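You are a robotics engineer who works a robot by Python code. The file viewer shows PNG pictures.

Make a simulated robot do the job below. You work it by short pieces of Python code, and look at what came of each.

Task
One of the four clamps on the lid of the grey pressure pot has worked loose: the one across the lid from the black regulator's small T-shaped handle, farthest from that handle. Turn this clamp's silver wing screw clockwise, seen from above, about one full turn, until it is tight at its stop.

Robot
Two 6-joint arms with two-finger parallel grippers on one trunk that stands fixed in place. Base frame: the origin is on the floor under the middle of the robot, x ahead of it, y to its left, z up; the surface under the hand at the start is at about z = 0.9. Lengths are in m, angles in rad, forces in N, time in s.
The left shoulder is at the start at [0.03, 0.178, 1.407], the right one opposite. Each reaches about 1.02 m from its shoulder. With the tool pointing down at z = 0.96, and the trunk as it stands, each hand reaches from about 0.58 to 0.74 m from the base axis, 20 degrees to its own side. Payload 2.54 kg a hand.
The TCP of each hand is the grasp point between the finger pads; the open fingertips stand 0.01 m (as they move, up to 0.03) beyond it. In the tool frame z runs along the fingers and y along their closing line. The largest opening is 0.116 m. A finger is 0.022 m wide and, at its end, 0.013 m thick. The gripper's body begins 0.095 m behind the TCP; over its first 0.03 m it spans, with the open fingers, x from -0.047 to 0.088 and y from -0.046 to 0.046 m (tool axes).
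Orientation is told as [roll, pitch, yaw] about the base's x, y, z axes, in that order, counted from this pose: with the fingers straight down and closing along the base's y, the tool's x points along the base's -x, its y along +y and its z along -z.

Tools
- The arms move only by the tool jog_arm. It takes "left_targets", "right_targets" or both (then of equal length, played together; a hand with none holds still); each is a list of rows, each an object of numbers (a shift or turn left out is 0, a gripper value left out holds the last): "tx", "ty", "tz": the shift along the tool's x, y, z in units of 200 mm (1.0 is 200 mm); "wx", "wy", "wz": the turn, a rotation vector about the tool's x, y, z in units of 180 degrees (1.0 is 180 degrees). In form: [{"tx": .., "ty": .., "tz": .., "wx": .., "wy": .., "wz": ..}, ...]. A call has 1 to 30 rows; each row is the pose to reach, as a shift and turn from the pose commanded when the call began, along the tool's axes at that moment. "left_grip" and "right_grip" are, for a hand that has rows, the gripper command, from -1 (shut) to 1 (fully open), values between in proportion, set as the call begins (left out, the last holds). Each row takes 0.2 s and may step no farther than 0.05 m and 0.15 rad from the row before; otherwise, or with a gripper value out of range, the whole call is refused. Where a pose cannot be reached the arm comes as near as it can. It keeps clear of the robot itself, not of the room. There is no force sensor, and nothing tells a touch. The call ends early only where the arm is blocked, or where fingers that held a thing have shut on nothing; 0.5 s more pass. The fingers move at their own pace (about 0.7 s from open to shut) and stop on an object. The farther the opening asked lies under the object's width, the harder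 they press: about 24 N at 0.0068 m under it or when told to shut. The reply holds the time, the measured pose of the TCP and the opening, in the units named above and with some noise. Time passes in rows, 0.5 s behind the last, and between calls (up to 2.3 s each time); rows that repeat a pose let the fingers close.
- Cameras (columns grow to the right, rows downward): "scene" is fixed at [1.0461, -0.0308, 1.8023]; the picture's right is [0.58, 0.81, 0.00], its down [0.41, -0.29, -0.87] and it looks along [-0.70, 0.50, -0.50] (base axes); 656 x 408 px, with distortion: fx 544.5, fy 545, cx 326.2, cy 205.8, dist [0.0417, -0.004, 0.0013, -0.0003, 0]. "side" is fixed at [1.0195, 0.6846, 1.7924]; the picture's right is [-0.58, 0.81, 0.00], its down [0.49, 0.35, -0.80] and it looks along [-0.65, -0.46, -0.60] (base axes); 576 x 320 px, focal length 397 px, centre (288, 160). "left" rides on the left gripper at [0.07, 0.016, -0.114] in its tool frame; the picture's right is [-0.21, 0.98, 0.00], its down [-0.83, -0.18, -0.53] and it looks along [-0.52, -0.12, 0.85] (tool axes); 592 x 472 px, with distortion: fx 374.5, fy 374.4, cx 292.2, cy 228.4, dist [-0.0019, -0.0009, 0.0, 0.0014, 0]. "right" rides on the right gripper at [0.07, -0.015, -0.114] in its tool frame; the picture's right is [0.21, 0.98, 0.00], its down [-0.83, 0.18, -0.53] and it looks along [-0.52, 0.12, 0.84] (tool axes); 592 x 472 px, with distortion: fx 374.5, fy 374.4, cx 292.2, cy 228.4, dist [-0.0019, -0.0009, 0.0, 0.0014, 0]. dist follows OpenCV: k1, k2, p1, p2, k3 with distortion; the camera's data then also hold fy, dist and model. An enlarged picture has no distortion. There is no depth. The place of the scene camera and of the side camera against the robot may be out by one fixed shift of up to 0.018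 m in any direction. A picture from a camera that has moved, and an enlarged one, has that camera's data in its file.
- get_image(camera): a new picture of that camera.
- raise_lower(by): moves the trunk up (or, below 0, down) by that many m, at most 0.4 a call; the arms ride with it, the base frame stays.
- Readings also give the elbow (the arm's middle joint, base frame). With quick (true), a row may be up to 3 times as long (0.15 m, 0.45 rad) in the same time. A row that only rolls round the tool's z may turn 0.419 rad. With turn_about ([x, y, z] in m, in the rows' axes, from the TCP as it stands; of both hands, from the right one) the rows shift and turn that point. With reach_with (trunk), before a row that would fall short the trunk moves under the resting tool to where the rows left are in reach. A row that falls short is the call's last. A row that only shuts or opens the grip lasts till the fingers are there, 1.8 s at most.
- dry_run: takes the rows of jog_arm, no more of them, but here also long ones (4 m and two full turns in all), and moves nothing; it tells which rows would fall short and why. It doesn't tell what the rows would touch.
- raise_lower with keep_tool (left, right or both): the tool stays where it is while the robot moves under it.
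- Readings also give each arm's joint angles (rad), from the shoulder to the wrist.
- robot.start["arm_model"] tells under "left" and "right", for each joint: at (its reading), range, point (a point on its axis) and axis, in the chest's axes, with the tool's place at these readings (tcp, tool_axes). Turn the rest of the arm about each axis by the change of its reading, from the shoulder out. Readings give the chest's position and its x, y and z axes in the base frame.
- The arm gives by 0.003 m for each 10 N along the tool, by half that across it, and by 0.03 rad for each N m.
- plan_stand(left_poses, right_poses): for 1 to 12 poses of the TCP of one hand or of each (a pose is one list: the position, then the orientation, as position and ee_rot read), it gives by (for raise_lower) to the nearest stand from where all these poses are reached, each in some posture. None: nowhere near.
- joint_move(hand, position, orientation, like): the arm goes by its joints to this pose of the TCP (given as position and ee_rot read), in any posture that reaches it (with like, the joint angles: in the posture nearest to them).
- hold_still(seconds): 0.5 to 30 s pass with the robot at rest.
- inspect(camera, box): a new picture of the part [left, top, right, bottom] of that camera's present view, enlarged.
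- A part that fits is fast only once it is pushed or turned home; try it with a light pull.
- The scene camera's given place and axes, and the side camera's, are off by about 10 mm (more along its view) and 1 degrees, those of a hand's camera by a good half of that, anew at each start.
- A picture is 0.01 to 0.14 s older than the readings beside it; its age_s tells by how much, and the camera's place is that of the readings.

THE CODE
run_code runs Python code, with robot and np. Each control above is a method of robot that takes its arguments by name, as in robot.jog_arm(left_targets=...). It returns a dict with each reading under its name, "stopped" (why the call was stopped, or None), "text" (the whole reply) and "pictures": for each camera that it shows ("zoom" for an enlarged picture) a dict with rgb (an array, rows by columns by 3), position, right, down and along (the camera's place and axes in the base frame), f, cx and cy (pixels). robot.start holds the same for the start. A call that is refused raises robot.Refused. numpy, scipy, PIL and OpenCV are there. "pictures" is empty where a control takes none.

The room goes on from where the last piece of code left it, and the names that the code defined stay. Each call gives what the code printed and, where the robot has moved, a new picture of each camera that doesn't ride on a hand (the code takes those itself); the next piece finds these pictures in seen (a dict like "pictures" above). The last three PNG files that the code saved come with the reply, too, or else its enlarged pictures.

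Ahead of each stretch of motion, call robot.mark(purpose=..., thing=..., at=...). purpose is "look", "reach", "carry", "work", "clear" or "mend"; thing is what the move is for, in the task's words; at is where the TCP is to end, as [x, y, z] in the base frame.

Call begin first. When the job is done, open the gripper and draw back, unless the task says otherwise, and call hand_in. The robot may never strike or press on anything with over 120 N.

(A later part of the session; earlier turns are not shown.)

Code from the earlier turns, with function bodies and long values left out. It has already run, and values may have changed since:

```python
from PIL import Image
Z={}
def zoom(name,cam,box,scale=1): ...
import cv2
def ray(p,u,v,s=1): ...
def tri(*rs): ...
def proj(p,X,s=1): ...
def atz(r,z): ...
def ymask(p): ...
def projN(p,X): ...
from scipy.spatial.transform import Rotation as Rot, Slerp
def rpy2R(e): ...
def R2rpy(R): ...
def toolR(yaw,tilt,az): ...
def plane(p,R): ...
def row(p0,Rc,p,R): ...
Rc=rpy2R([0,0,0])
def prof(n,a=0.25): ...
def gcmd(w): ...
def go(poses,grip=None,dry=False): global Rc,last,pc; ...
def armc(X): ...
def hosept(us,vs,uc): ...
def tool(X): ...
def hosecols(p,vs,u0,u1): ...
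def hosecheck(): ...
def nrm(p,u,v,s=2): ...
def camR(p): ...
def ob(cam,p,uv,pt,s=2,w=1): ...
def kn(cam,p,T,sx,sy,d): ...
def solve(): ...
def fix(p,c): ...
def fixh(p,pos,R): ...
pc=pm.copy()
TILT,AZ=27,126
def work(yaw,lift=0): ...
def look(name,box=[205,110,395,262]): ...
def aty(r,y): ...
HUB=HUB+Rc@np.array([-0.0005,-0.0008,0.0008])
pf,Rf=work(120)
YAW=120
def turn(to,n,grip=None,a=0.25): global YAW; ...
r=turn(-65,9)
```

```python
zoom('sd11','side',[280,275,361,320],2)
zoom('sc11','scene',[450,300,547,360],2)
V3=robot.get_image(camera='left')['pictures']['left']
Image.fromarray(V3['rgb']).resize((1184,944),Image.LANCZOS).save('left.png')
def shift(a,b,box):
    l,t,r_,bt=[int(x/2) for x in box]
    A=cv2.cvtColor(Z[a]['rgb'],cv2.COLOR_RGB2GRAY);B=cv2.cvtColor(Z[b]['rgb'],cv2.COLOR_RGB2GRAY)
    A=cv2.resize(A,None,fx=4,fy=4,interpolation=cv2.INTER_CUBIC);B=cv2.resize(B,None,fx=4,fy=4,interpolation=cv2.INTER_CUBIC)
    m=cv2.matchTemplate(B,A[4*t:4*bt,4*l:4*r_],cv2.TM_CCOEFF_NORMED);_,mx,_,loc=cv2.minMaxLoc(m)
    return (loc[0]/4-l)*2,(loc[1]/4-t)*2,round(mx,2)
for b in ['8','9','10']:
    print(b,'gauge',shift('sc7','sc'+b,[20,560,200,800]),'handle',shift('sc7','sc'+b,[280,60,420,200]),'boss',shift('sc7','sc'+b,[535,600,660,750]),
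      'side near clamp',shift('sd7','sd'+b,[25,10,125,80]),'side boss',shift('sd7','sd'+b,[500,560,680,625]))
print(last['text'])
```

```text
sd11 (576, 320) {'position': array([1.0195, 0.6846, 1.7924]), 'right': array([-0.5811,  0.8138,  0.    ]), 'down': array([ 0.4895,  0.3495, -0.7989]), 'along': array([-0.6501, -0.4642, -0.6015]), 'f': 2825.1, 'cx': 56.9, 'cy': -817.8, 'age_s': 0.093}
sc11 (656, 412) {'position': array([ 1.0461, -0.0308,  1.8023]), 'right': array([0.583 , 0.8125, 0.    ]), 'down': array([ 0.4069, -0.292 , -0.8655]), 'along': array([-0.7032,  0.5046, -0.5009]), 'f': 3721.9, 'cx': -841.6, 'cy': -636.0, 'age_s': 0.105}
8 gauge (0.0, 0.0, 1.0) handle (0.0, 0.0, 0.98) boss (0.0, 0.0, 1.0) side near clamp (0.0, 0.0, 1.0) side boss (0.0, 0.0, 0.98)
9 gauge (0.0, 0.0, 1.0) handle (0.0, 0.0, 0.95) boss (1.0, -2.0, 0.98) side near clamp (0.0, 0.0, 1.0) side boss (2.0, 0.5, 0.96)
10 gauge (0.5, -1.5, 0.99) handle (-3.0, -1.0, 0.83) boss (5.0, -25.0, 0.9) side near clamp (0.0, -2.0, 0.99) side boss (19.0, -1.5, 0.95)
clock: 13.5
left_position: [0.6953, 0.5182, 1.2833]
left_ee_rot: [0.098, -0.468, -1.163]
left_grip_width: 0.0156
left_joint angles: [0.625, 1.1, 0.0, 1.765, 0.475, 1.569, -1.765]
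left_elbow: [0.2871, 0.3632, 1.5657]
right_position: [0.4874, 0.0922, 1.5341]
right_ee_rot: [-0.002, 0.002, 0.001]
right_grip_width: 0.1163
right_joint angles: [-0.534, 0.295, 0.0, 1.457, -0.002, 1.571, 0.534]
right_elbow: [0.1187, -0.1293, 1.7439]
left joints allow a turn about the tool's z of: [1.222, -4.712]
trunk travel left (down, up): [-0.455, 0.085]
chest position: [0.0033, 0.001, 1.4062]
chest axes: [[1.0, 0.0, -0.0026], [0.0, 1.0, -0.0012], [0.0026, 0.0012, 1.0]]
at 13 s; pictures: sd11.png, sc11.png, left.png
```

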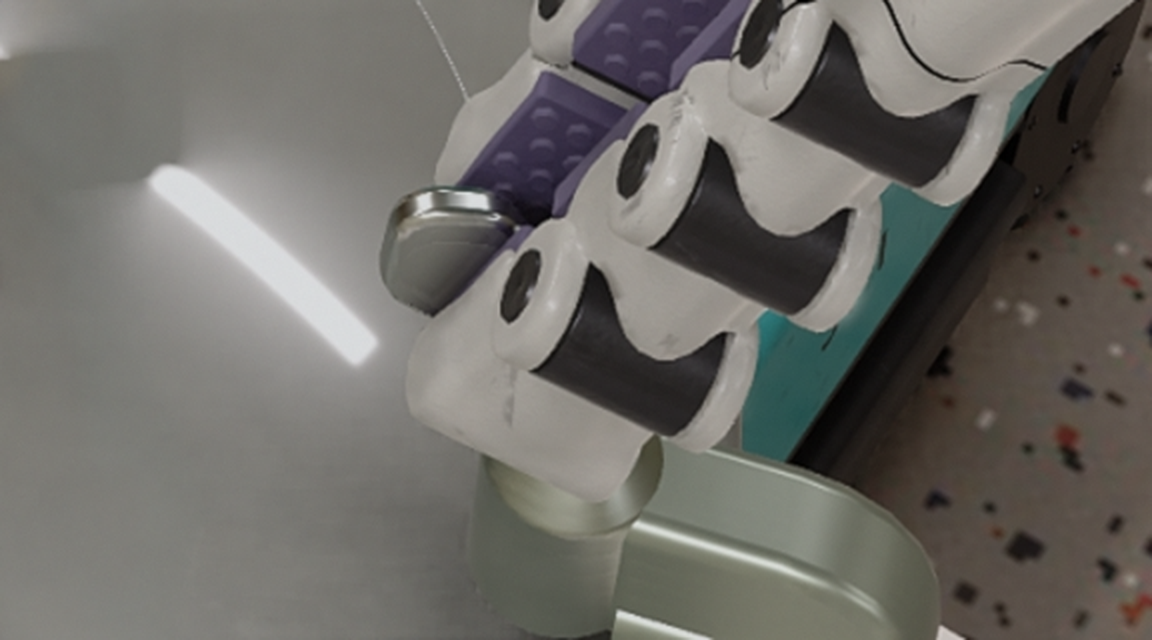

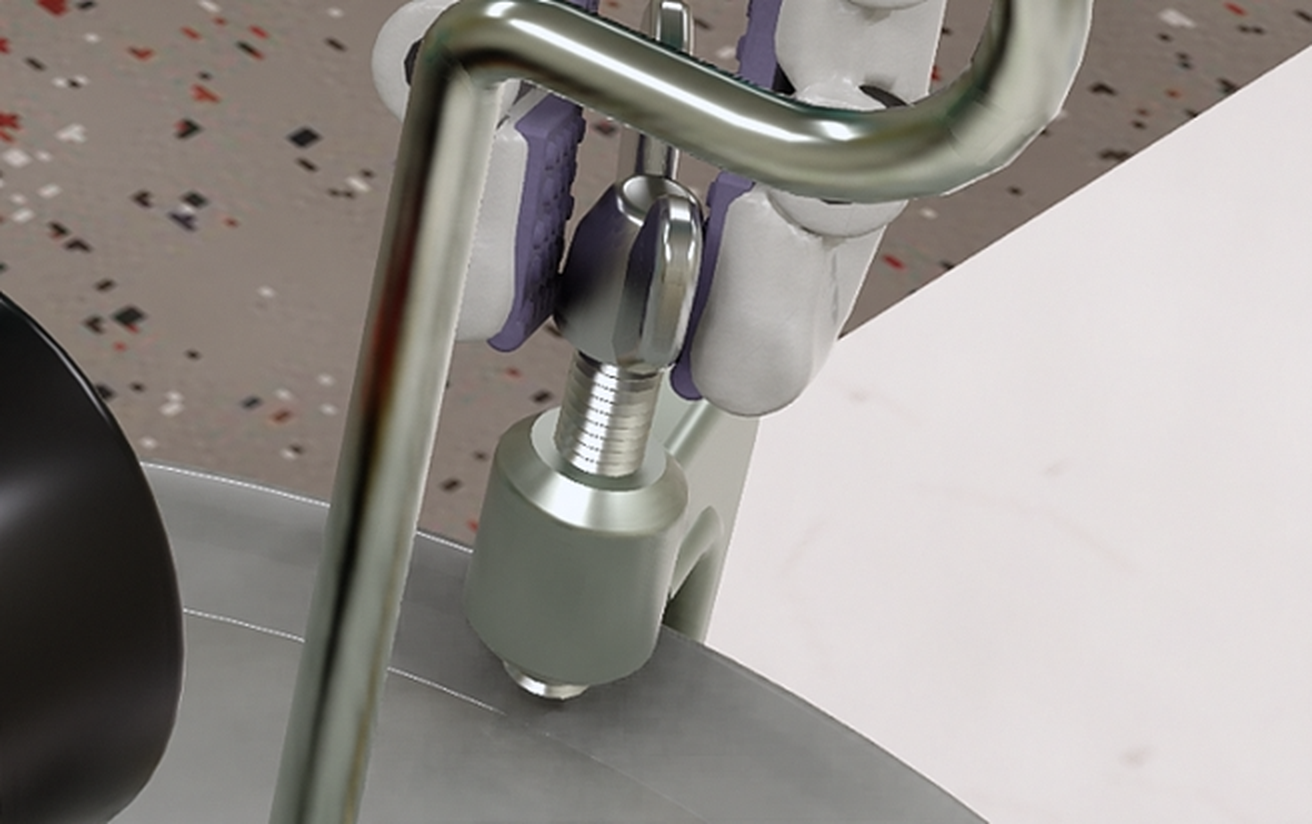

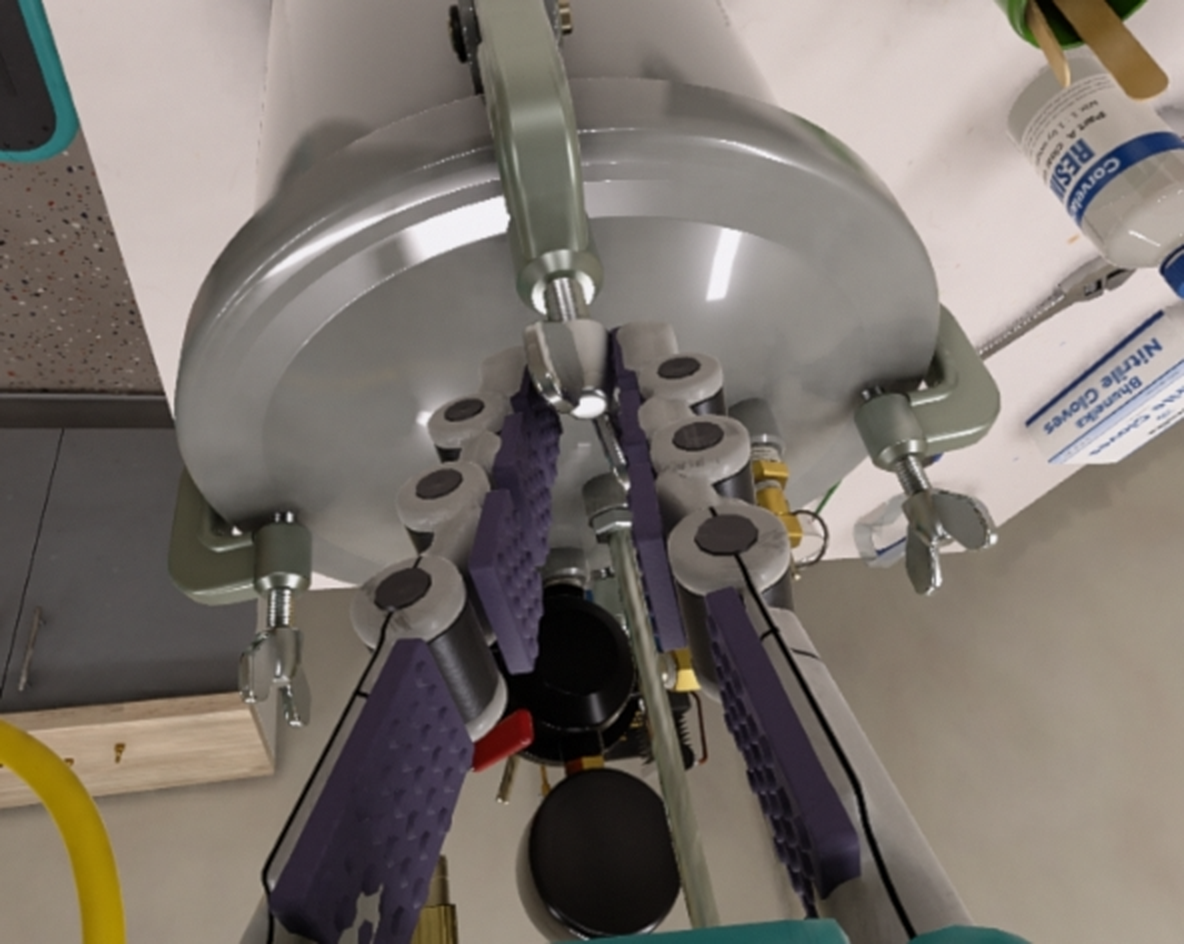

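```python
INW=np.array([0.326,-0.946,0]); TAN=np.array([-0.946,-0.326,0])
pt=pc+0.008*INW+0.0012*TAN+np.array([0,0,0.0005])
robot.mark(purpose='mend',thing='loose clamp, back upright on the lid',at=[float(x) for x in pt])
r=go([(pc+(pt-pc)*s,Rc) for s in [0.3,0.75,1]])
look('l12'); zoom('sd12','side',[260,240,404,320],2); zoom('sc12','scene',[420,260,579,360],2)
def shifts(b):
    print(b,'gauge',shift('sc7','sc'+b,[20,560,200,800]),'handle',shift('sc7','sc'+b,[280,60,420,200]),'boss',shift('sc7','sc'+b,[535,600,660,750]),
      'side near clamp',shift('sd7','sd'+b,[25,10,125,80]),'side boss',shift('sd7','sd'+b,[500,560,680,625]))
shifts('12')
```

```text
stopped None t 14.3 pos [0.6979, 0.5134, 1.2822] err [0.0011 0.0002 0.0015] roterr(tool) [0.001 0.001 0.007] w 0.0156 q [0.614, 1.084, 0.0, 1.78, 0.469, 1.562, -1.759]
l12 (592, 476) {'position': array([0.6572, 0.6192, 1.3547]), 'right': array([0.9518, 0.2461, 0.1829]), 'down': array([-0.0129, -0.5638,  0.8257]), 'along': array([ 0.3063, -0.7884, -0.5335]), 'f': 1166.5, 'cx': 272.1, 'cy': 370.2, 'age_s': 0.05}
sd12 (576, 320) {'position': array([1.0195, 0.6846, 1.7924]), 'right': array([-0.5811,  0.8138,  0.    ]), 'down': array([ 0.4895,  0.3495, -0.7989]), 'along': array([-0.6501, -0.4642, -0.6015]), 'f': 1589.1, 'cx': 112.0, 'cy': -320.0, 'age_s': 0.095}
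sc12 (656, 412) {'position': array([ 1.0461, -0.0308,  1.8023]), 'right': array([0.583 , 0.8125, 0.    ]), 'down': array([ 0.4069, -0.292 , -0.8655]), 'along': array([-0.7032,  0.5046, -0.5009]), 'f': 2248.6, 'cx': -382.1, 'cy': -221.2, 'age_s': 0.106}
12 gauge (0.5, -1.5, 0.99) handle (-3.0, -1.0, 0.82) boss (-5.0, -5.0, 0.95) side near clamp (0.0, -2.0, 0.99) side boss (3.5, -5.5, 0.97)
at 14 s; pictures: scene, side, l12.png, sd12.png, sc12.png
```

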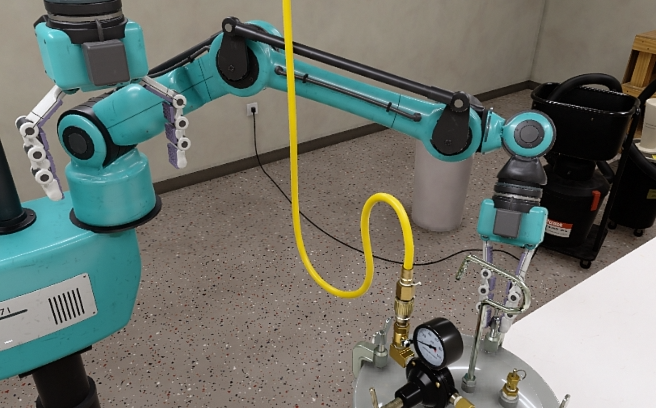

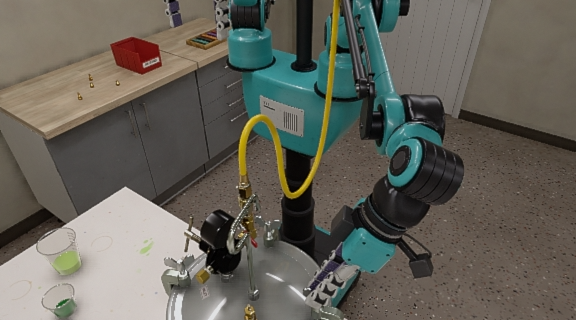

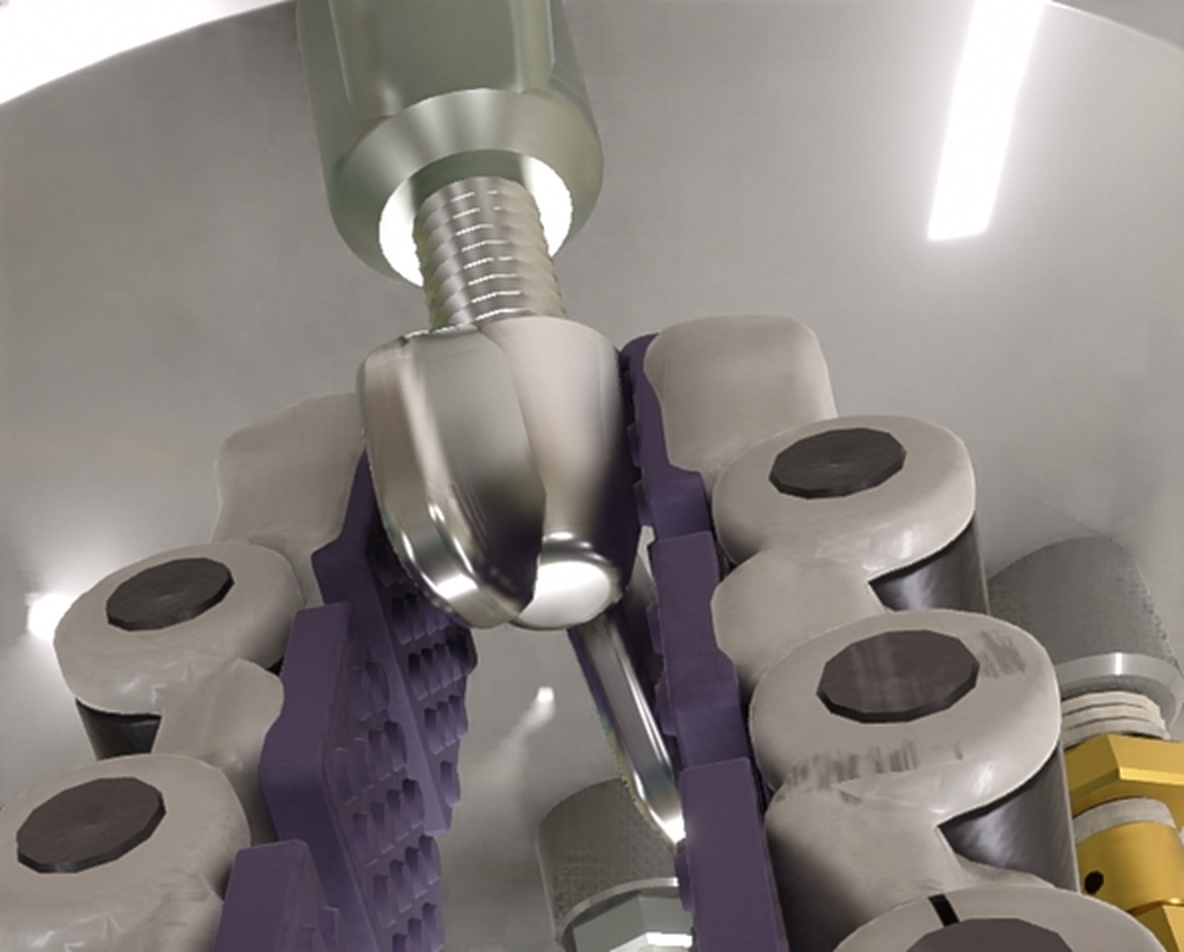

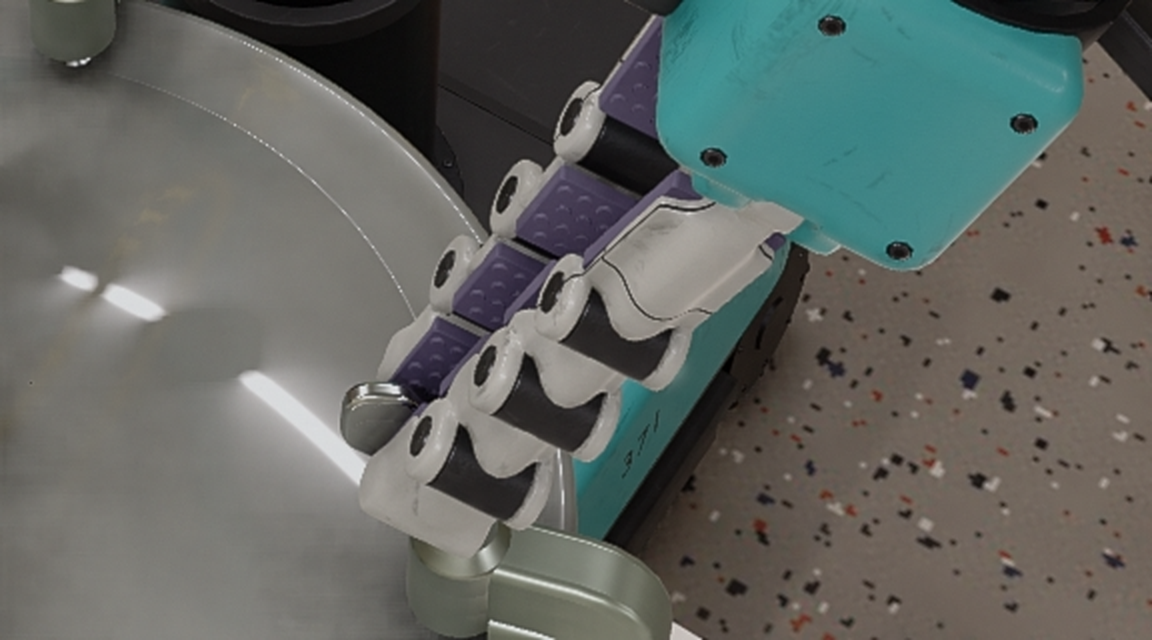

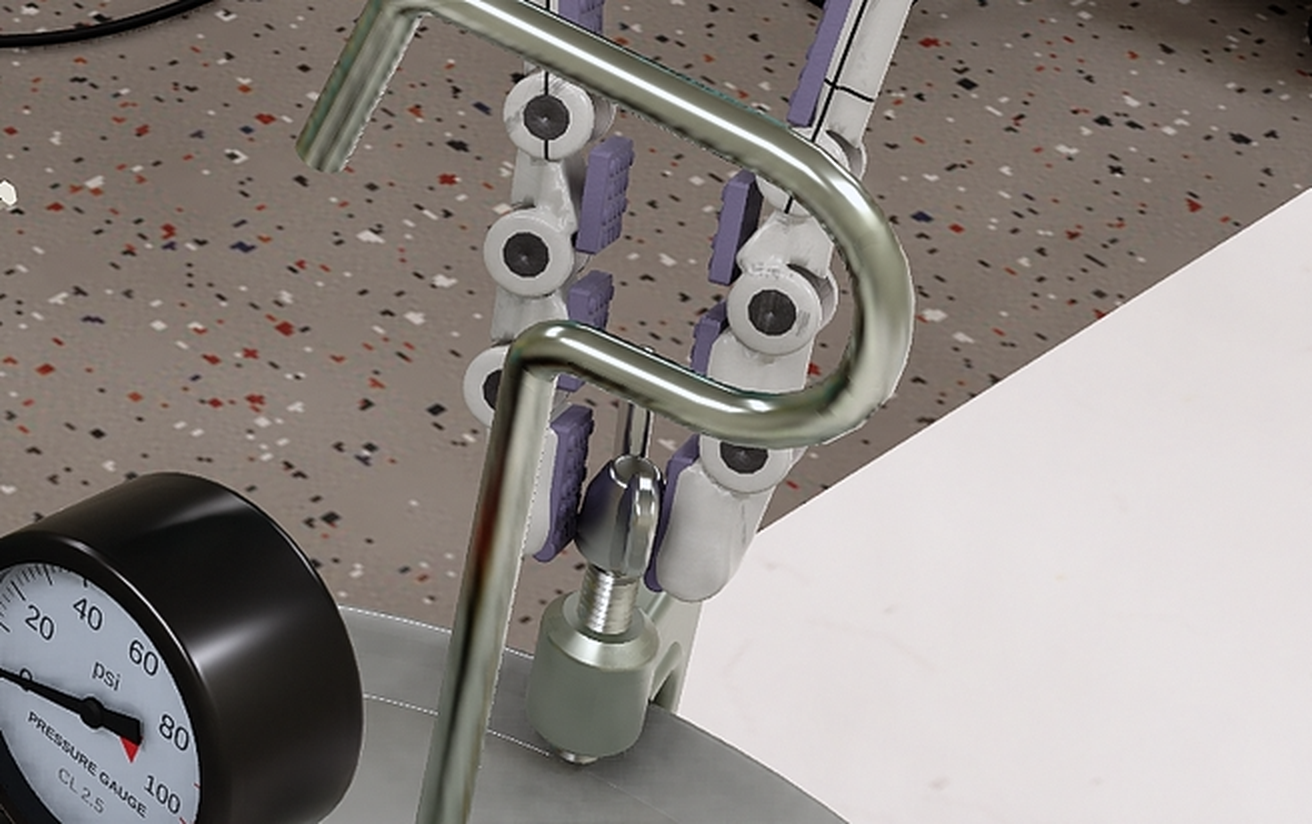

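```python
HUB=HUB+np.array([-0.0013,-0.0001,-0.0006])
def work2(yaw,lift=0):
    R=toolR(yaw,TILT,AZ); k=np.clip((122-yaw)/180,0,1.3)
    return HUB+np.array([0,0,-0.012+lift-0.001*k])-0.025*R[:,2]+0.0033*np.cos(np.radians(yaw-AZ))*R[:,0]+0.0005*min(1,2*k)*INW,R
def goy(seq,grip=None,dry=False):
    # seq of (position, yaw): pure rolls about the leaning tool axis, not wrapped
    global pc,Rc,YAW,last
    rows=[]
    for p,y in seq:
        t=Rc.T@(p-pc)/0.2; rows.append(dict(tx=float(t[0]),ty=float(t[1]),tz=float(t[2]),wz=float((YAW-y)/180)))
    if dry: return robot.dry_run(left_targets=rows)['text']
    r=robot.jog_arm(left_targets=rows,**({} if grip is None else dict(left_grip=grip))); last=r
    pc=seq[-1][0].copy(); YAW=seq[-1][1]; Rc=toolR(YAW,TILT,AZ); Rm=rpy2R(r['left_ee_rot'])
    print('stopped',r['stopped'],'t',r['clock'],'yaw',YAW,'err',(np.array(r['left_position'])-pc-[0.0012,-0.0012,0.0004]).round(4),
          'roterr(tool)',Rot.from_matrix(Rc.T@Rm).as_rotvec().round(3),'w',r['left_grip_width'],'q',r['left_joint angles'])
    return r
pu=work(0,0.012)[0]; pg=work2(122)[0]
robot.mark(purpose='reach',thing='silver wing screw, new grip for the second half turn',at=[float(x) for x in pg])
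r=goy([(pc,YAW)],grip=gcmd(0.068))
if r['stopped'] is None and r['left_grip_width']>0.062:
    seq=[(pc+(pu-pc)*0.45,-62),(pu,-54)]+[(pu,y) for y in [-40,-21,-1,19,39,59,79,97,111]]+[(pu+(pg-pu)*0.55,119),(pg,122)]
    d=goy(seq,dry=True); print(d)
    if d.startswith('every'): r=goy(seq)
look('l13'); zoom('sd13','side',[260,240,404,320],2); zoom('sc13','scene',[420,260,579,360],2); shifts('13')
```

```text
stopped None t 15.2 yaw -65 err [ 0.0002 -0.0011 -0.    ] roterr(tool) [-0.     0.002  0.002] w 0.0679 q [0.613, 1.08, 0.0, 1.784, 0.469, 1.56, -1.752]
every row is in reach
stopped None t 18.4 yaw 122 err [-0.0012 -0.0014  0.0016] roterr(tool) [ 0.002 -0.001  0.001] w 0.0679 q [0.62, 1.086, 0.0, 1.778, 0.471, 1.564, 1.506]
l13 (592, 476) {'position': array([0.684 , 0.4968, 1.4154]), 'right': array([-0.9241, -0.36  , -0.1281]), 'down': array([-0.3738,  0.9213,  0.1074]), 'along': array([ 0.0793,  0.1472, -0.9859]), 'f': 1166.5, 'cx': 272.1, 'cy': 370.2, 'age_s': 0.04}
sd13 (576, 320) {'position': array([1.0195, 0.6846, 1.7924]), 'right': array([-0.5811,  0.8138,  0.    ]), 'down': array([ 0.4895,  0.3495, -0.7989]), 'along': array([-0.6501, -0.4642, -0.6015]), 'f': 1589.1, 'cx': 112.0, 'cy': -320.0, 'age_s': 0.118}
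sc13 (656, 412) {'position': array([ 1.0461, -0.0308,  1.8023]), 'right': array([0.583 , 0.8125, 0.    ]), 'down': array([ 0.4069, -0.292 , -0.8655]), 'along': array([-0.7032,  0.5046, -0.5009]), 'f': 2248.6, 'cx': -382.1, 'cy': -221.2, 'age_s': 0.13}
13 gauge (0.5, -1.5, 0.99) handle (-3.0, -1.0, 0.44) boss (-5.5, -4.0, 0.95) side near clamp (0.0, -2.0, 0.99) side boss (178.0, -277.5, 0.59)
at 18 s; pictures: scene, side, l13.png, sd13.png, sc13.png
```

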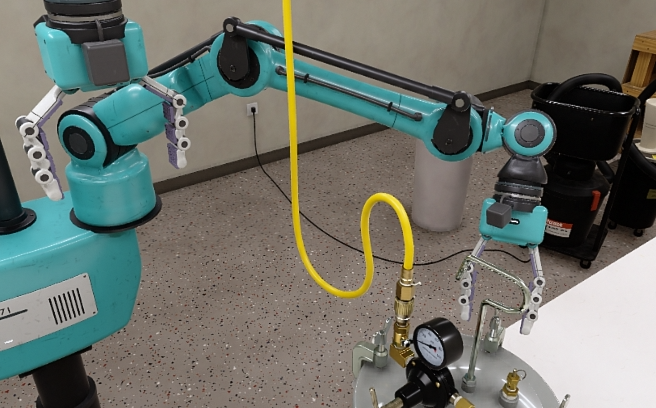

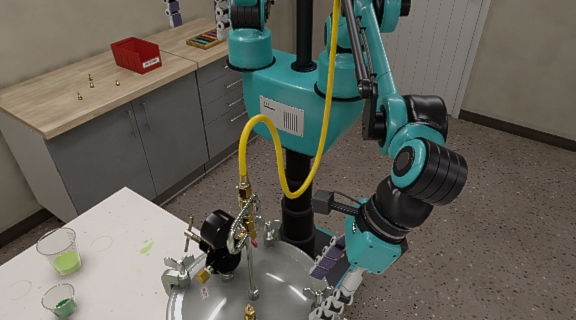

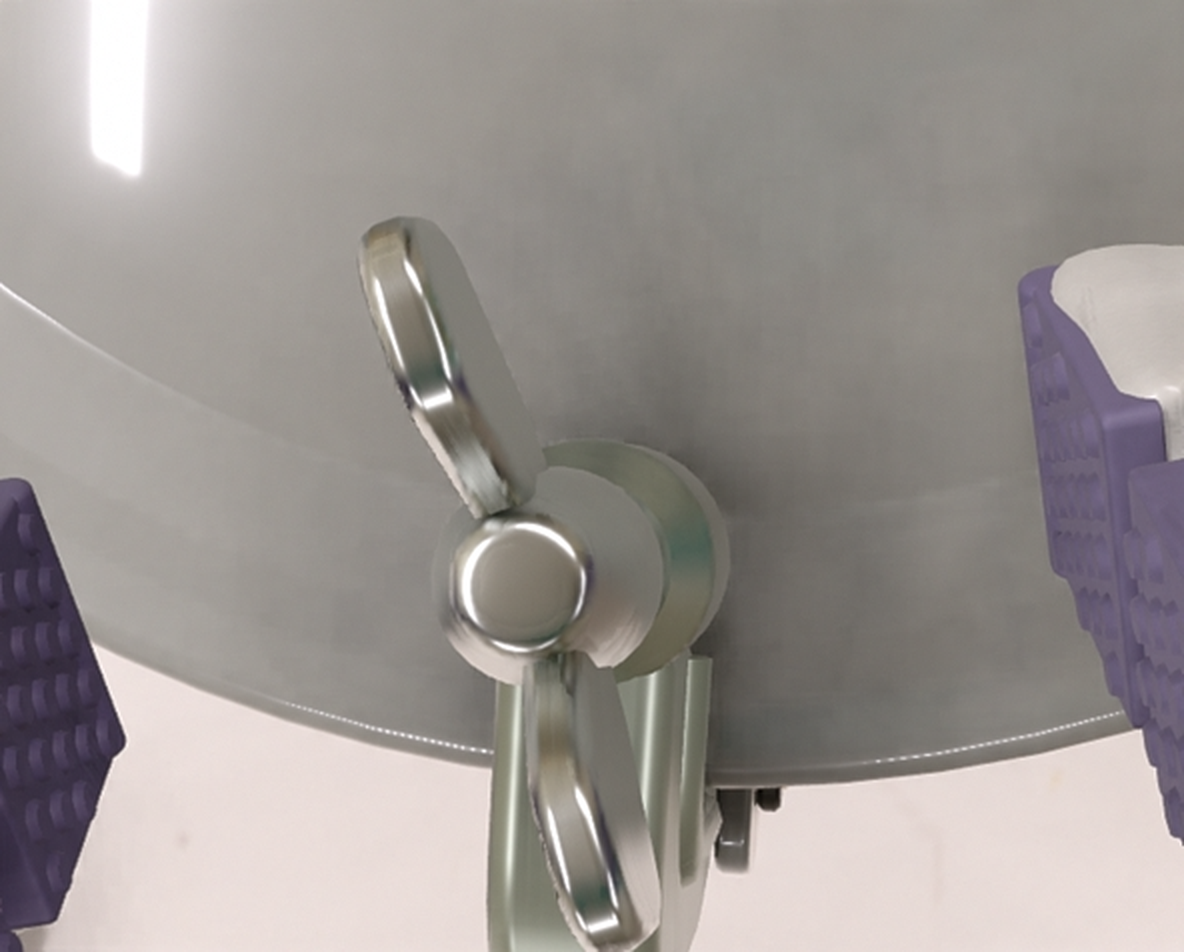

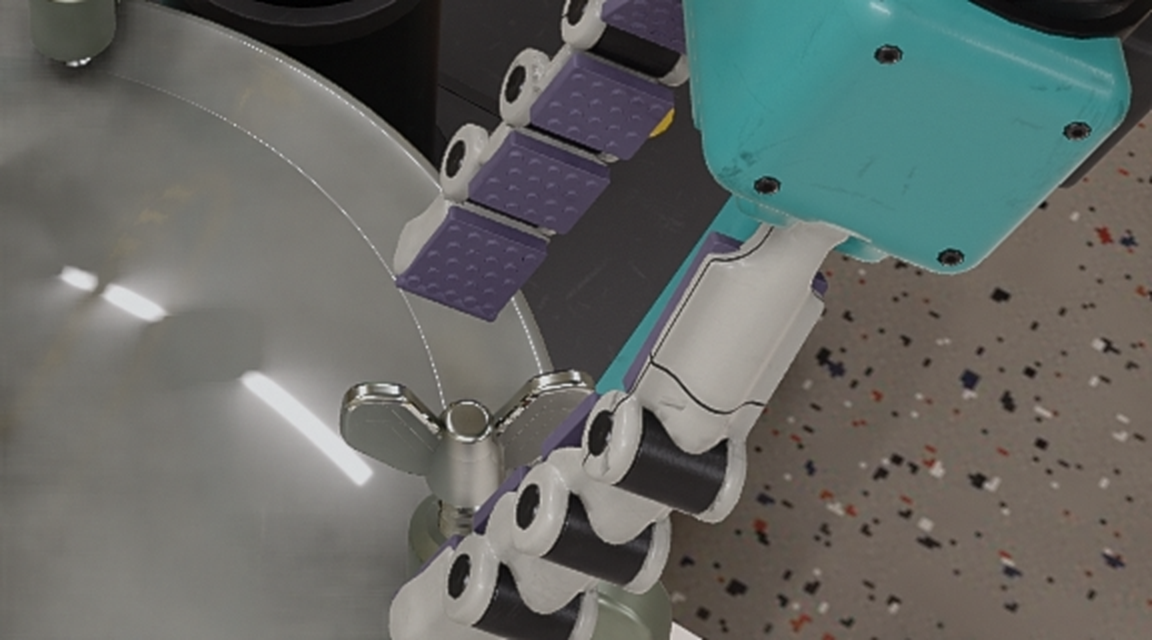

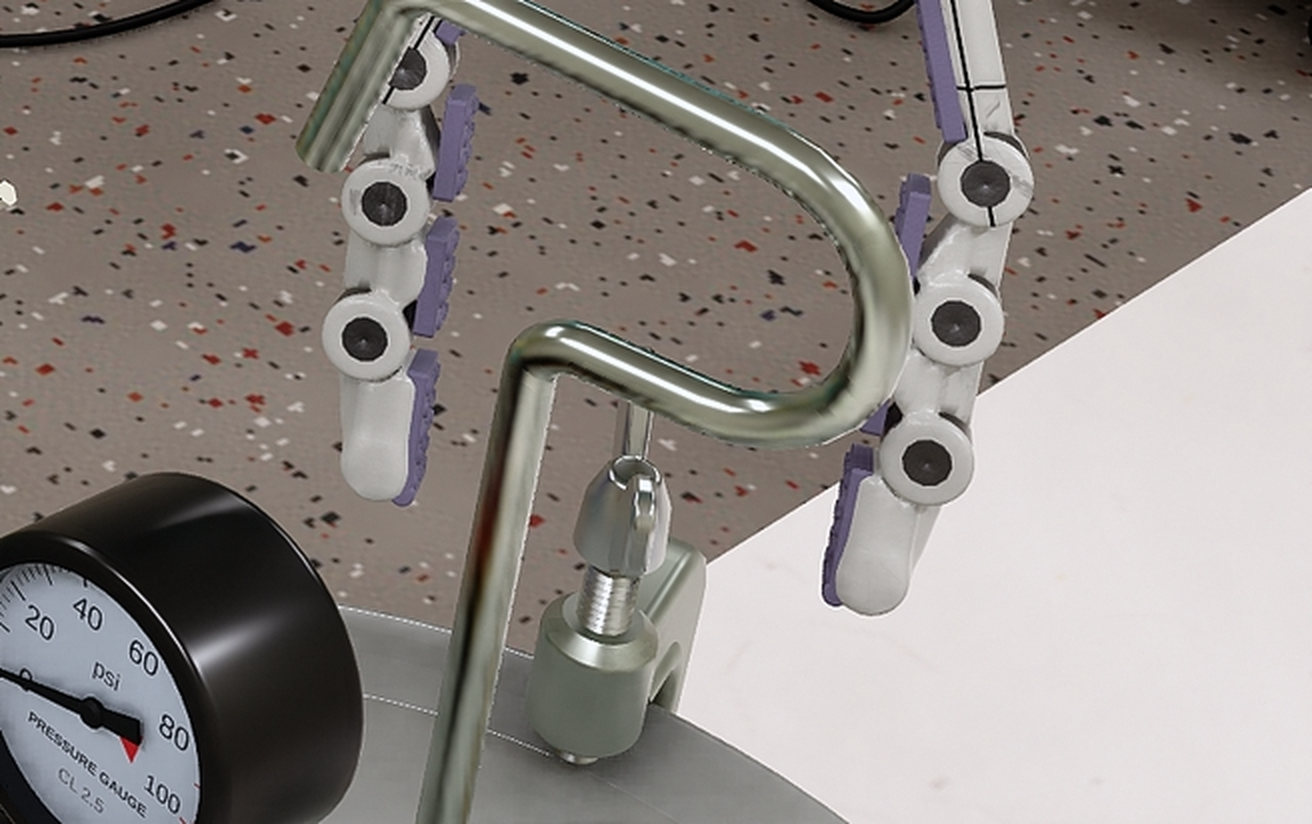

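```python
def wingang(name,a,b):
    p=Z[name]; A=atz(ray(p,*a,2),1.281);B=atz(ray(p,*b,2),1.281); print('wing',round(np.degrees(np.arctan2(*(B-A)[[1,0]])),1),round(np.linalg.norm(B-A),4))
wingang('l8',(420,200),(548,890)); wingang('l13',(388,257),(603,918))
def turn2(to,n,a=0.25,off=np.zeros(3)):
    y0=YAW; e0=pc-work2(y0)[0]
    return goy([(work2(y0+(to-y0)*s)[0]+e0+off*s,y0+(to-y0)*s) for s in prof(n,a)])
r=goy([(pc,YAW)],grip=-1)
robot.mark(purpose='work',thing='silver wing screw of the loose clamp',at=[float(x) for x in work2(-65)[0]])
if 0.013<r['left_grip_width']<0.019: r=turn2(15,10)
look('l14'); zoom('sd14','side',[260,240,404,320],2); zoom('sc14','scene',[420,260,579,360],2); shifts('14')
```

```text
wing 120.1 0.0401
wing 129.4 0.0404
stopped None t 19.4 yaw 122 err [ 0.0005  0.0005 -0.0004] roterr(tool) [-0.003 -0.    -0.004] w 0.0152 q [0.621, 1.089, 0.0, 1.773, 0.473, 1.567, 1.508]
stopped None t 21.8 yaw 15.0 err [0.002  0.0003 0.0021] roterr(tool) [-0.013  0.005 -0.008] w 0.0191 q [0.62, 1.096, 0.0, 1.765, 0.459, 1.562, -0.356]
l14 (592, 476) {'position': array([0.5989, 0.555 , 1.3663]), 'right': array([ 5.000e-04,  9.288e-01, -3.706e-01]), 'down': array([0.6776, 0.2723, 0.6832]), 'along': array([ 0.7354, -0.2515, -0.6292]), 'f': 1166.5, 'cx': 272.1, 'cy': 370.2, 'age_s': 0.045}
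sd14 (576, 320) {'position': array([1.0195, 0.6846, 1.7924]), 'right': array([-0.5811,  0.8138,  0.    ]), 'down': array([ 0.4895,  0.3495, -0.7989]), 'along': array([-0.6501, -0.4642, -0.6015]), 'f': 1589.1, 'cx': 112.0, 'cy': -320.0, 'age_s': 0.123}
sc14 (656, 412) {'position': array([ 1.0461, -0.0308,  1.8023]), 'right': array([0.583 , 0.8125, 0.    ]), 'down': array([ 0.4069, -0.292 , -0.8655]), 'along': array([-0.7032,  0.5046, -0.5009]), 'f': 2248.6, 'cx': -382.1, 'cy': -221.2, 'age_s': 0.069}
14 gauge (0.5, -1.5, 0.99) handle (-3.0, -1.5, 0.82) boss (-5.5, -5.0, 0.96) side near clamp (0.0, -2.0, 0.99) side boss (5.0, -5.0, 0.89)
at 22 s; pictures: scene, side, l14.png, sd14.png, sc14.png
```

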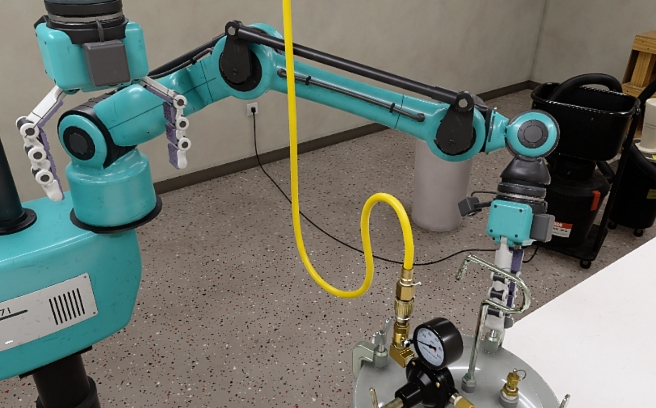

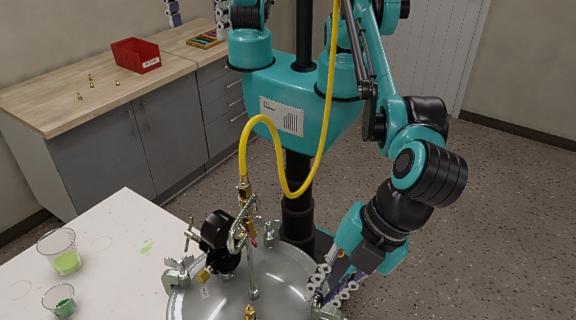

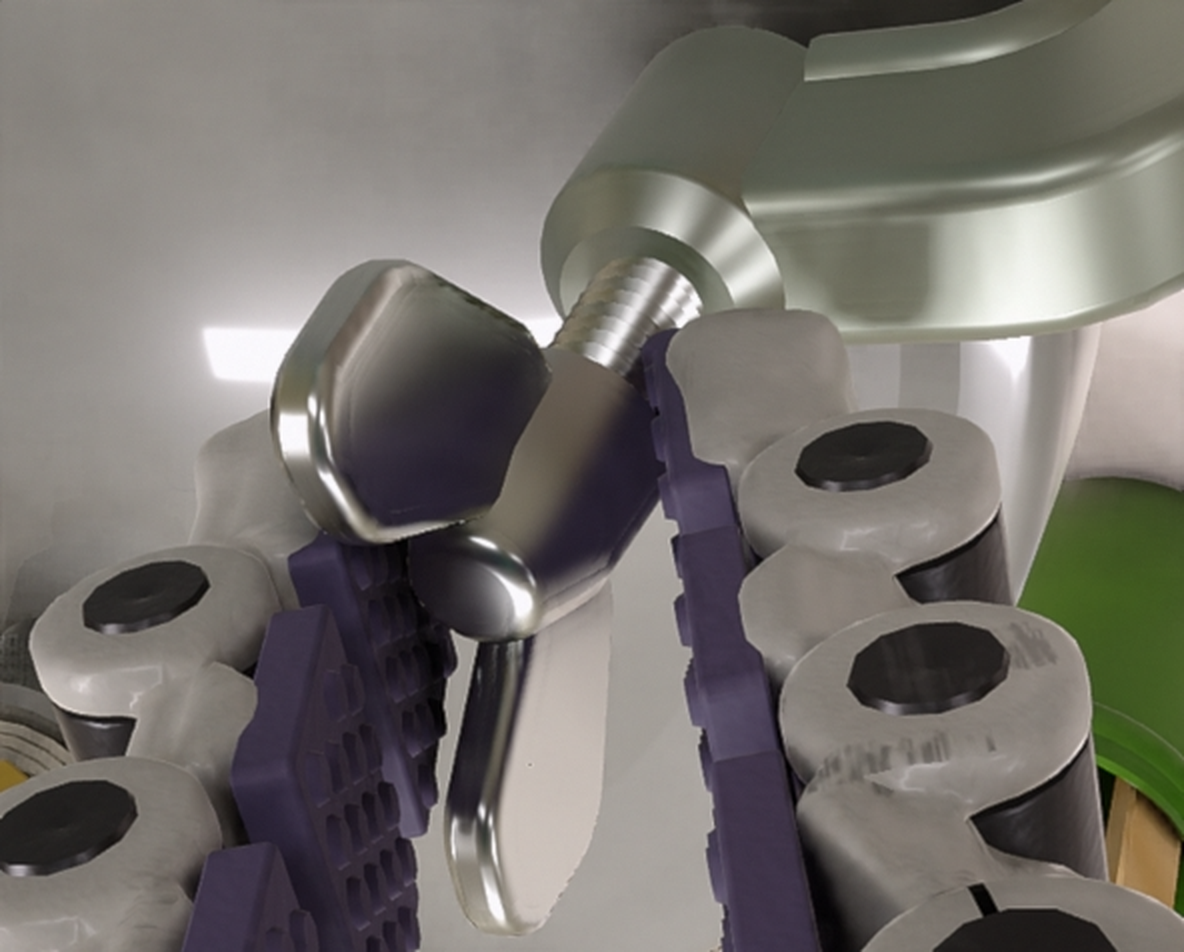

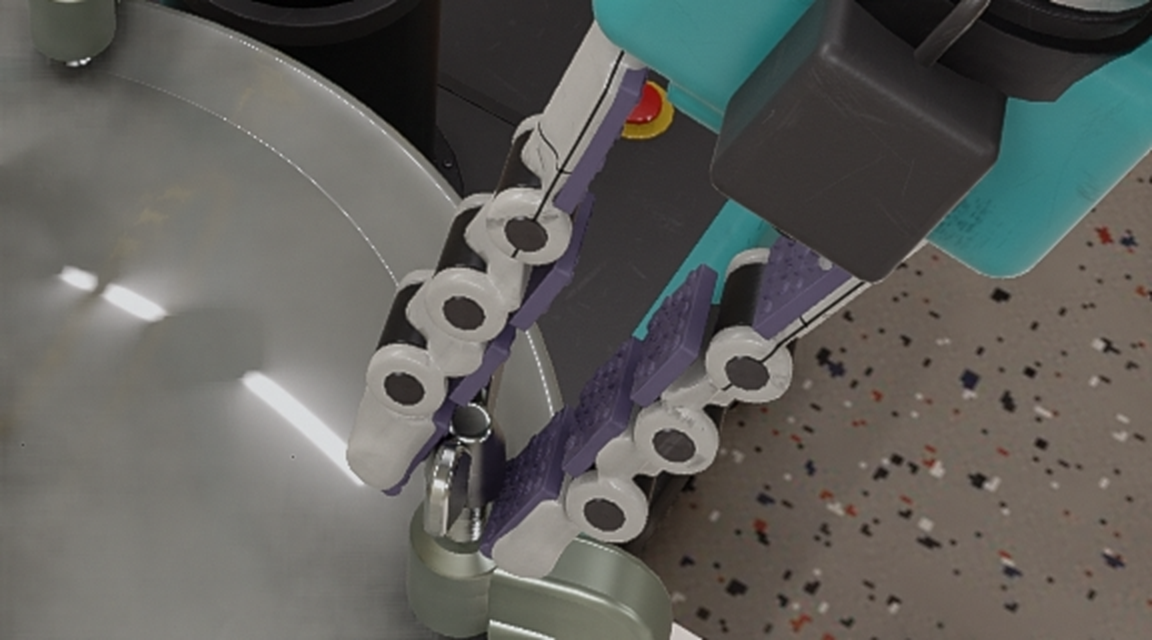

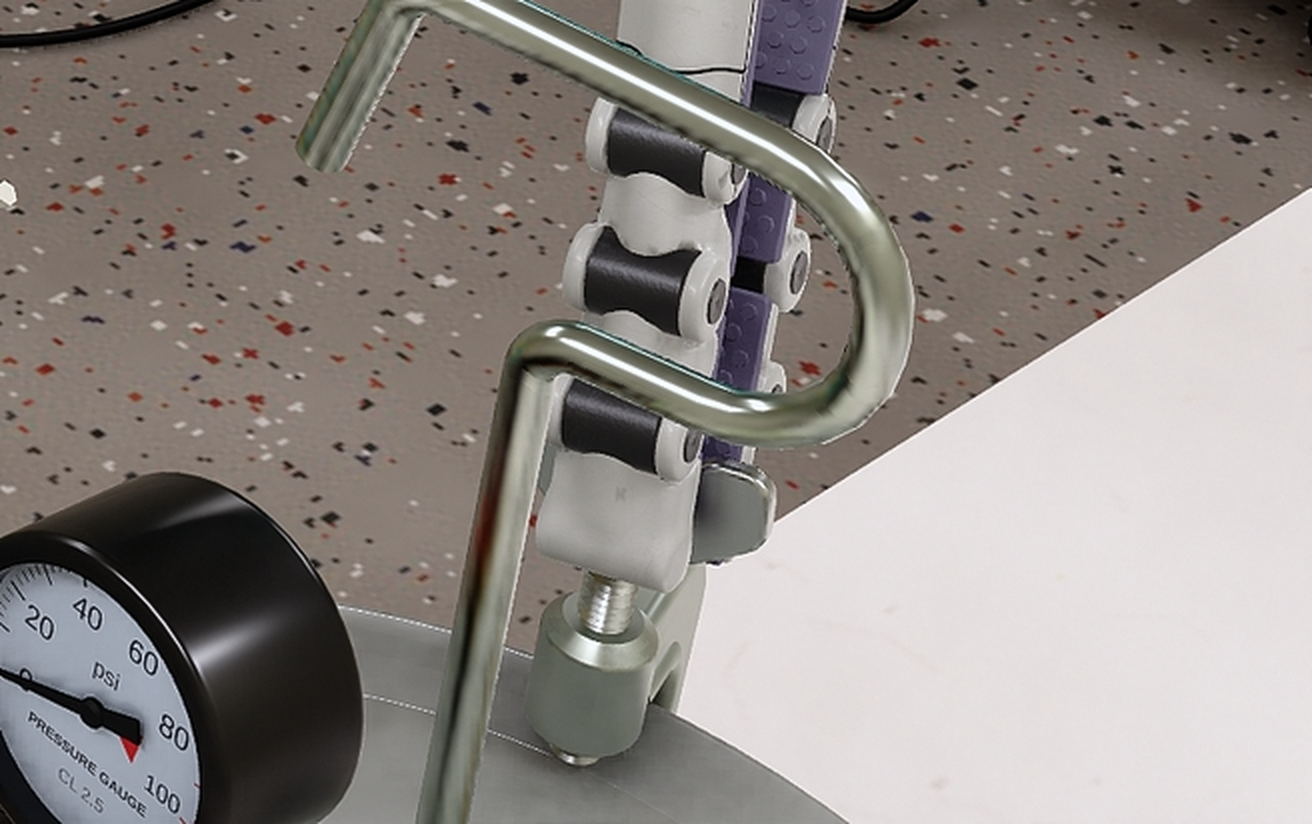

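```python
wingang('l14',(298,440),(472,860))
robot.mark(purpose='work',thing='silver wing screw of the loose clamp',at=[float(x) for x in work2(-65)[0]])
r=turn2(-55,8,off=np.array([0.0005,-0.0005,0.0005]))
look('l15'); zoom('sd15','side',[260,240,404,320],2); zoom('sc15','scene',[420,260,579,360],2); shifts('15')
```

```text
wing 16.8 0.0326
stopped None t 23.9 yaw -55.0 err [ 0.0014 -0.0015  0.0015] roterr(tool) [ 0.004 -0.008  0.002] w 0.015 q [0.621, 1.096, 0.0, 1.766, 0.48, 1.567, -1.587]
l15 (592, 476) {'position': array([0.6448, 0.6177, 1.3542]), 'right': array([0.9094, 0.402 , 0.1066]), 'down': array([ 0.1237, -0.5063,  0.8534]), 'along': array([ 0.3971, -0.7629, -0.5102]), 'f': 1166.5, 'cx': 272.1, 'cy': 370.2, 'age_s': 0.049}
sd15 (576, 320) {'position': array([1.0195, 0.6846, 1.7924]), 'right': array([-0.5811,  0.8138,  0.    ]), 'down': array([ 0.4895,  0.3495, -0.7989]), 'along': array([-0.6501, -0.4642, -0.6015]), 'f': 1589.1, 'cx': 112.0, 'cy': -320.0, 'age_s': 0.093}
sc15 (656, 412) {'position': array([ 1.0461, -0.0308,  1.8023]), 'right': array([0.583 , 0.8125, 0.    ]), 'down': array([ 0.4069, -0.292 , -0.8655]), 'along': array([-0.7032,  0.5046, -0.5009]), 'f': 2248.6, 'cx': -382.1, 'cy': -221.2, 'age_s': 0.105}
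15 gauge (0.5, -1.5, 0.99) handle (-3.5, -1.0, 0.8) boss (-5.5, -5.0, 0.97) side near clamp (0.0, -2.0, 0.99) side boss (4.5, -5.5, 0.97)
at 24 s; pictures: scene, side, l15.png, sd15.png, sc15.png
```

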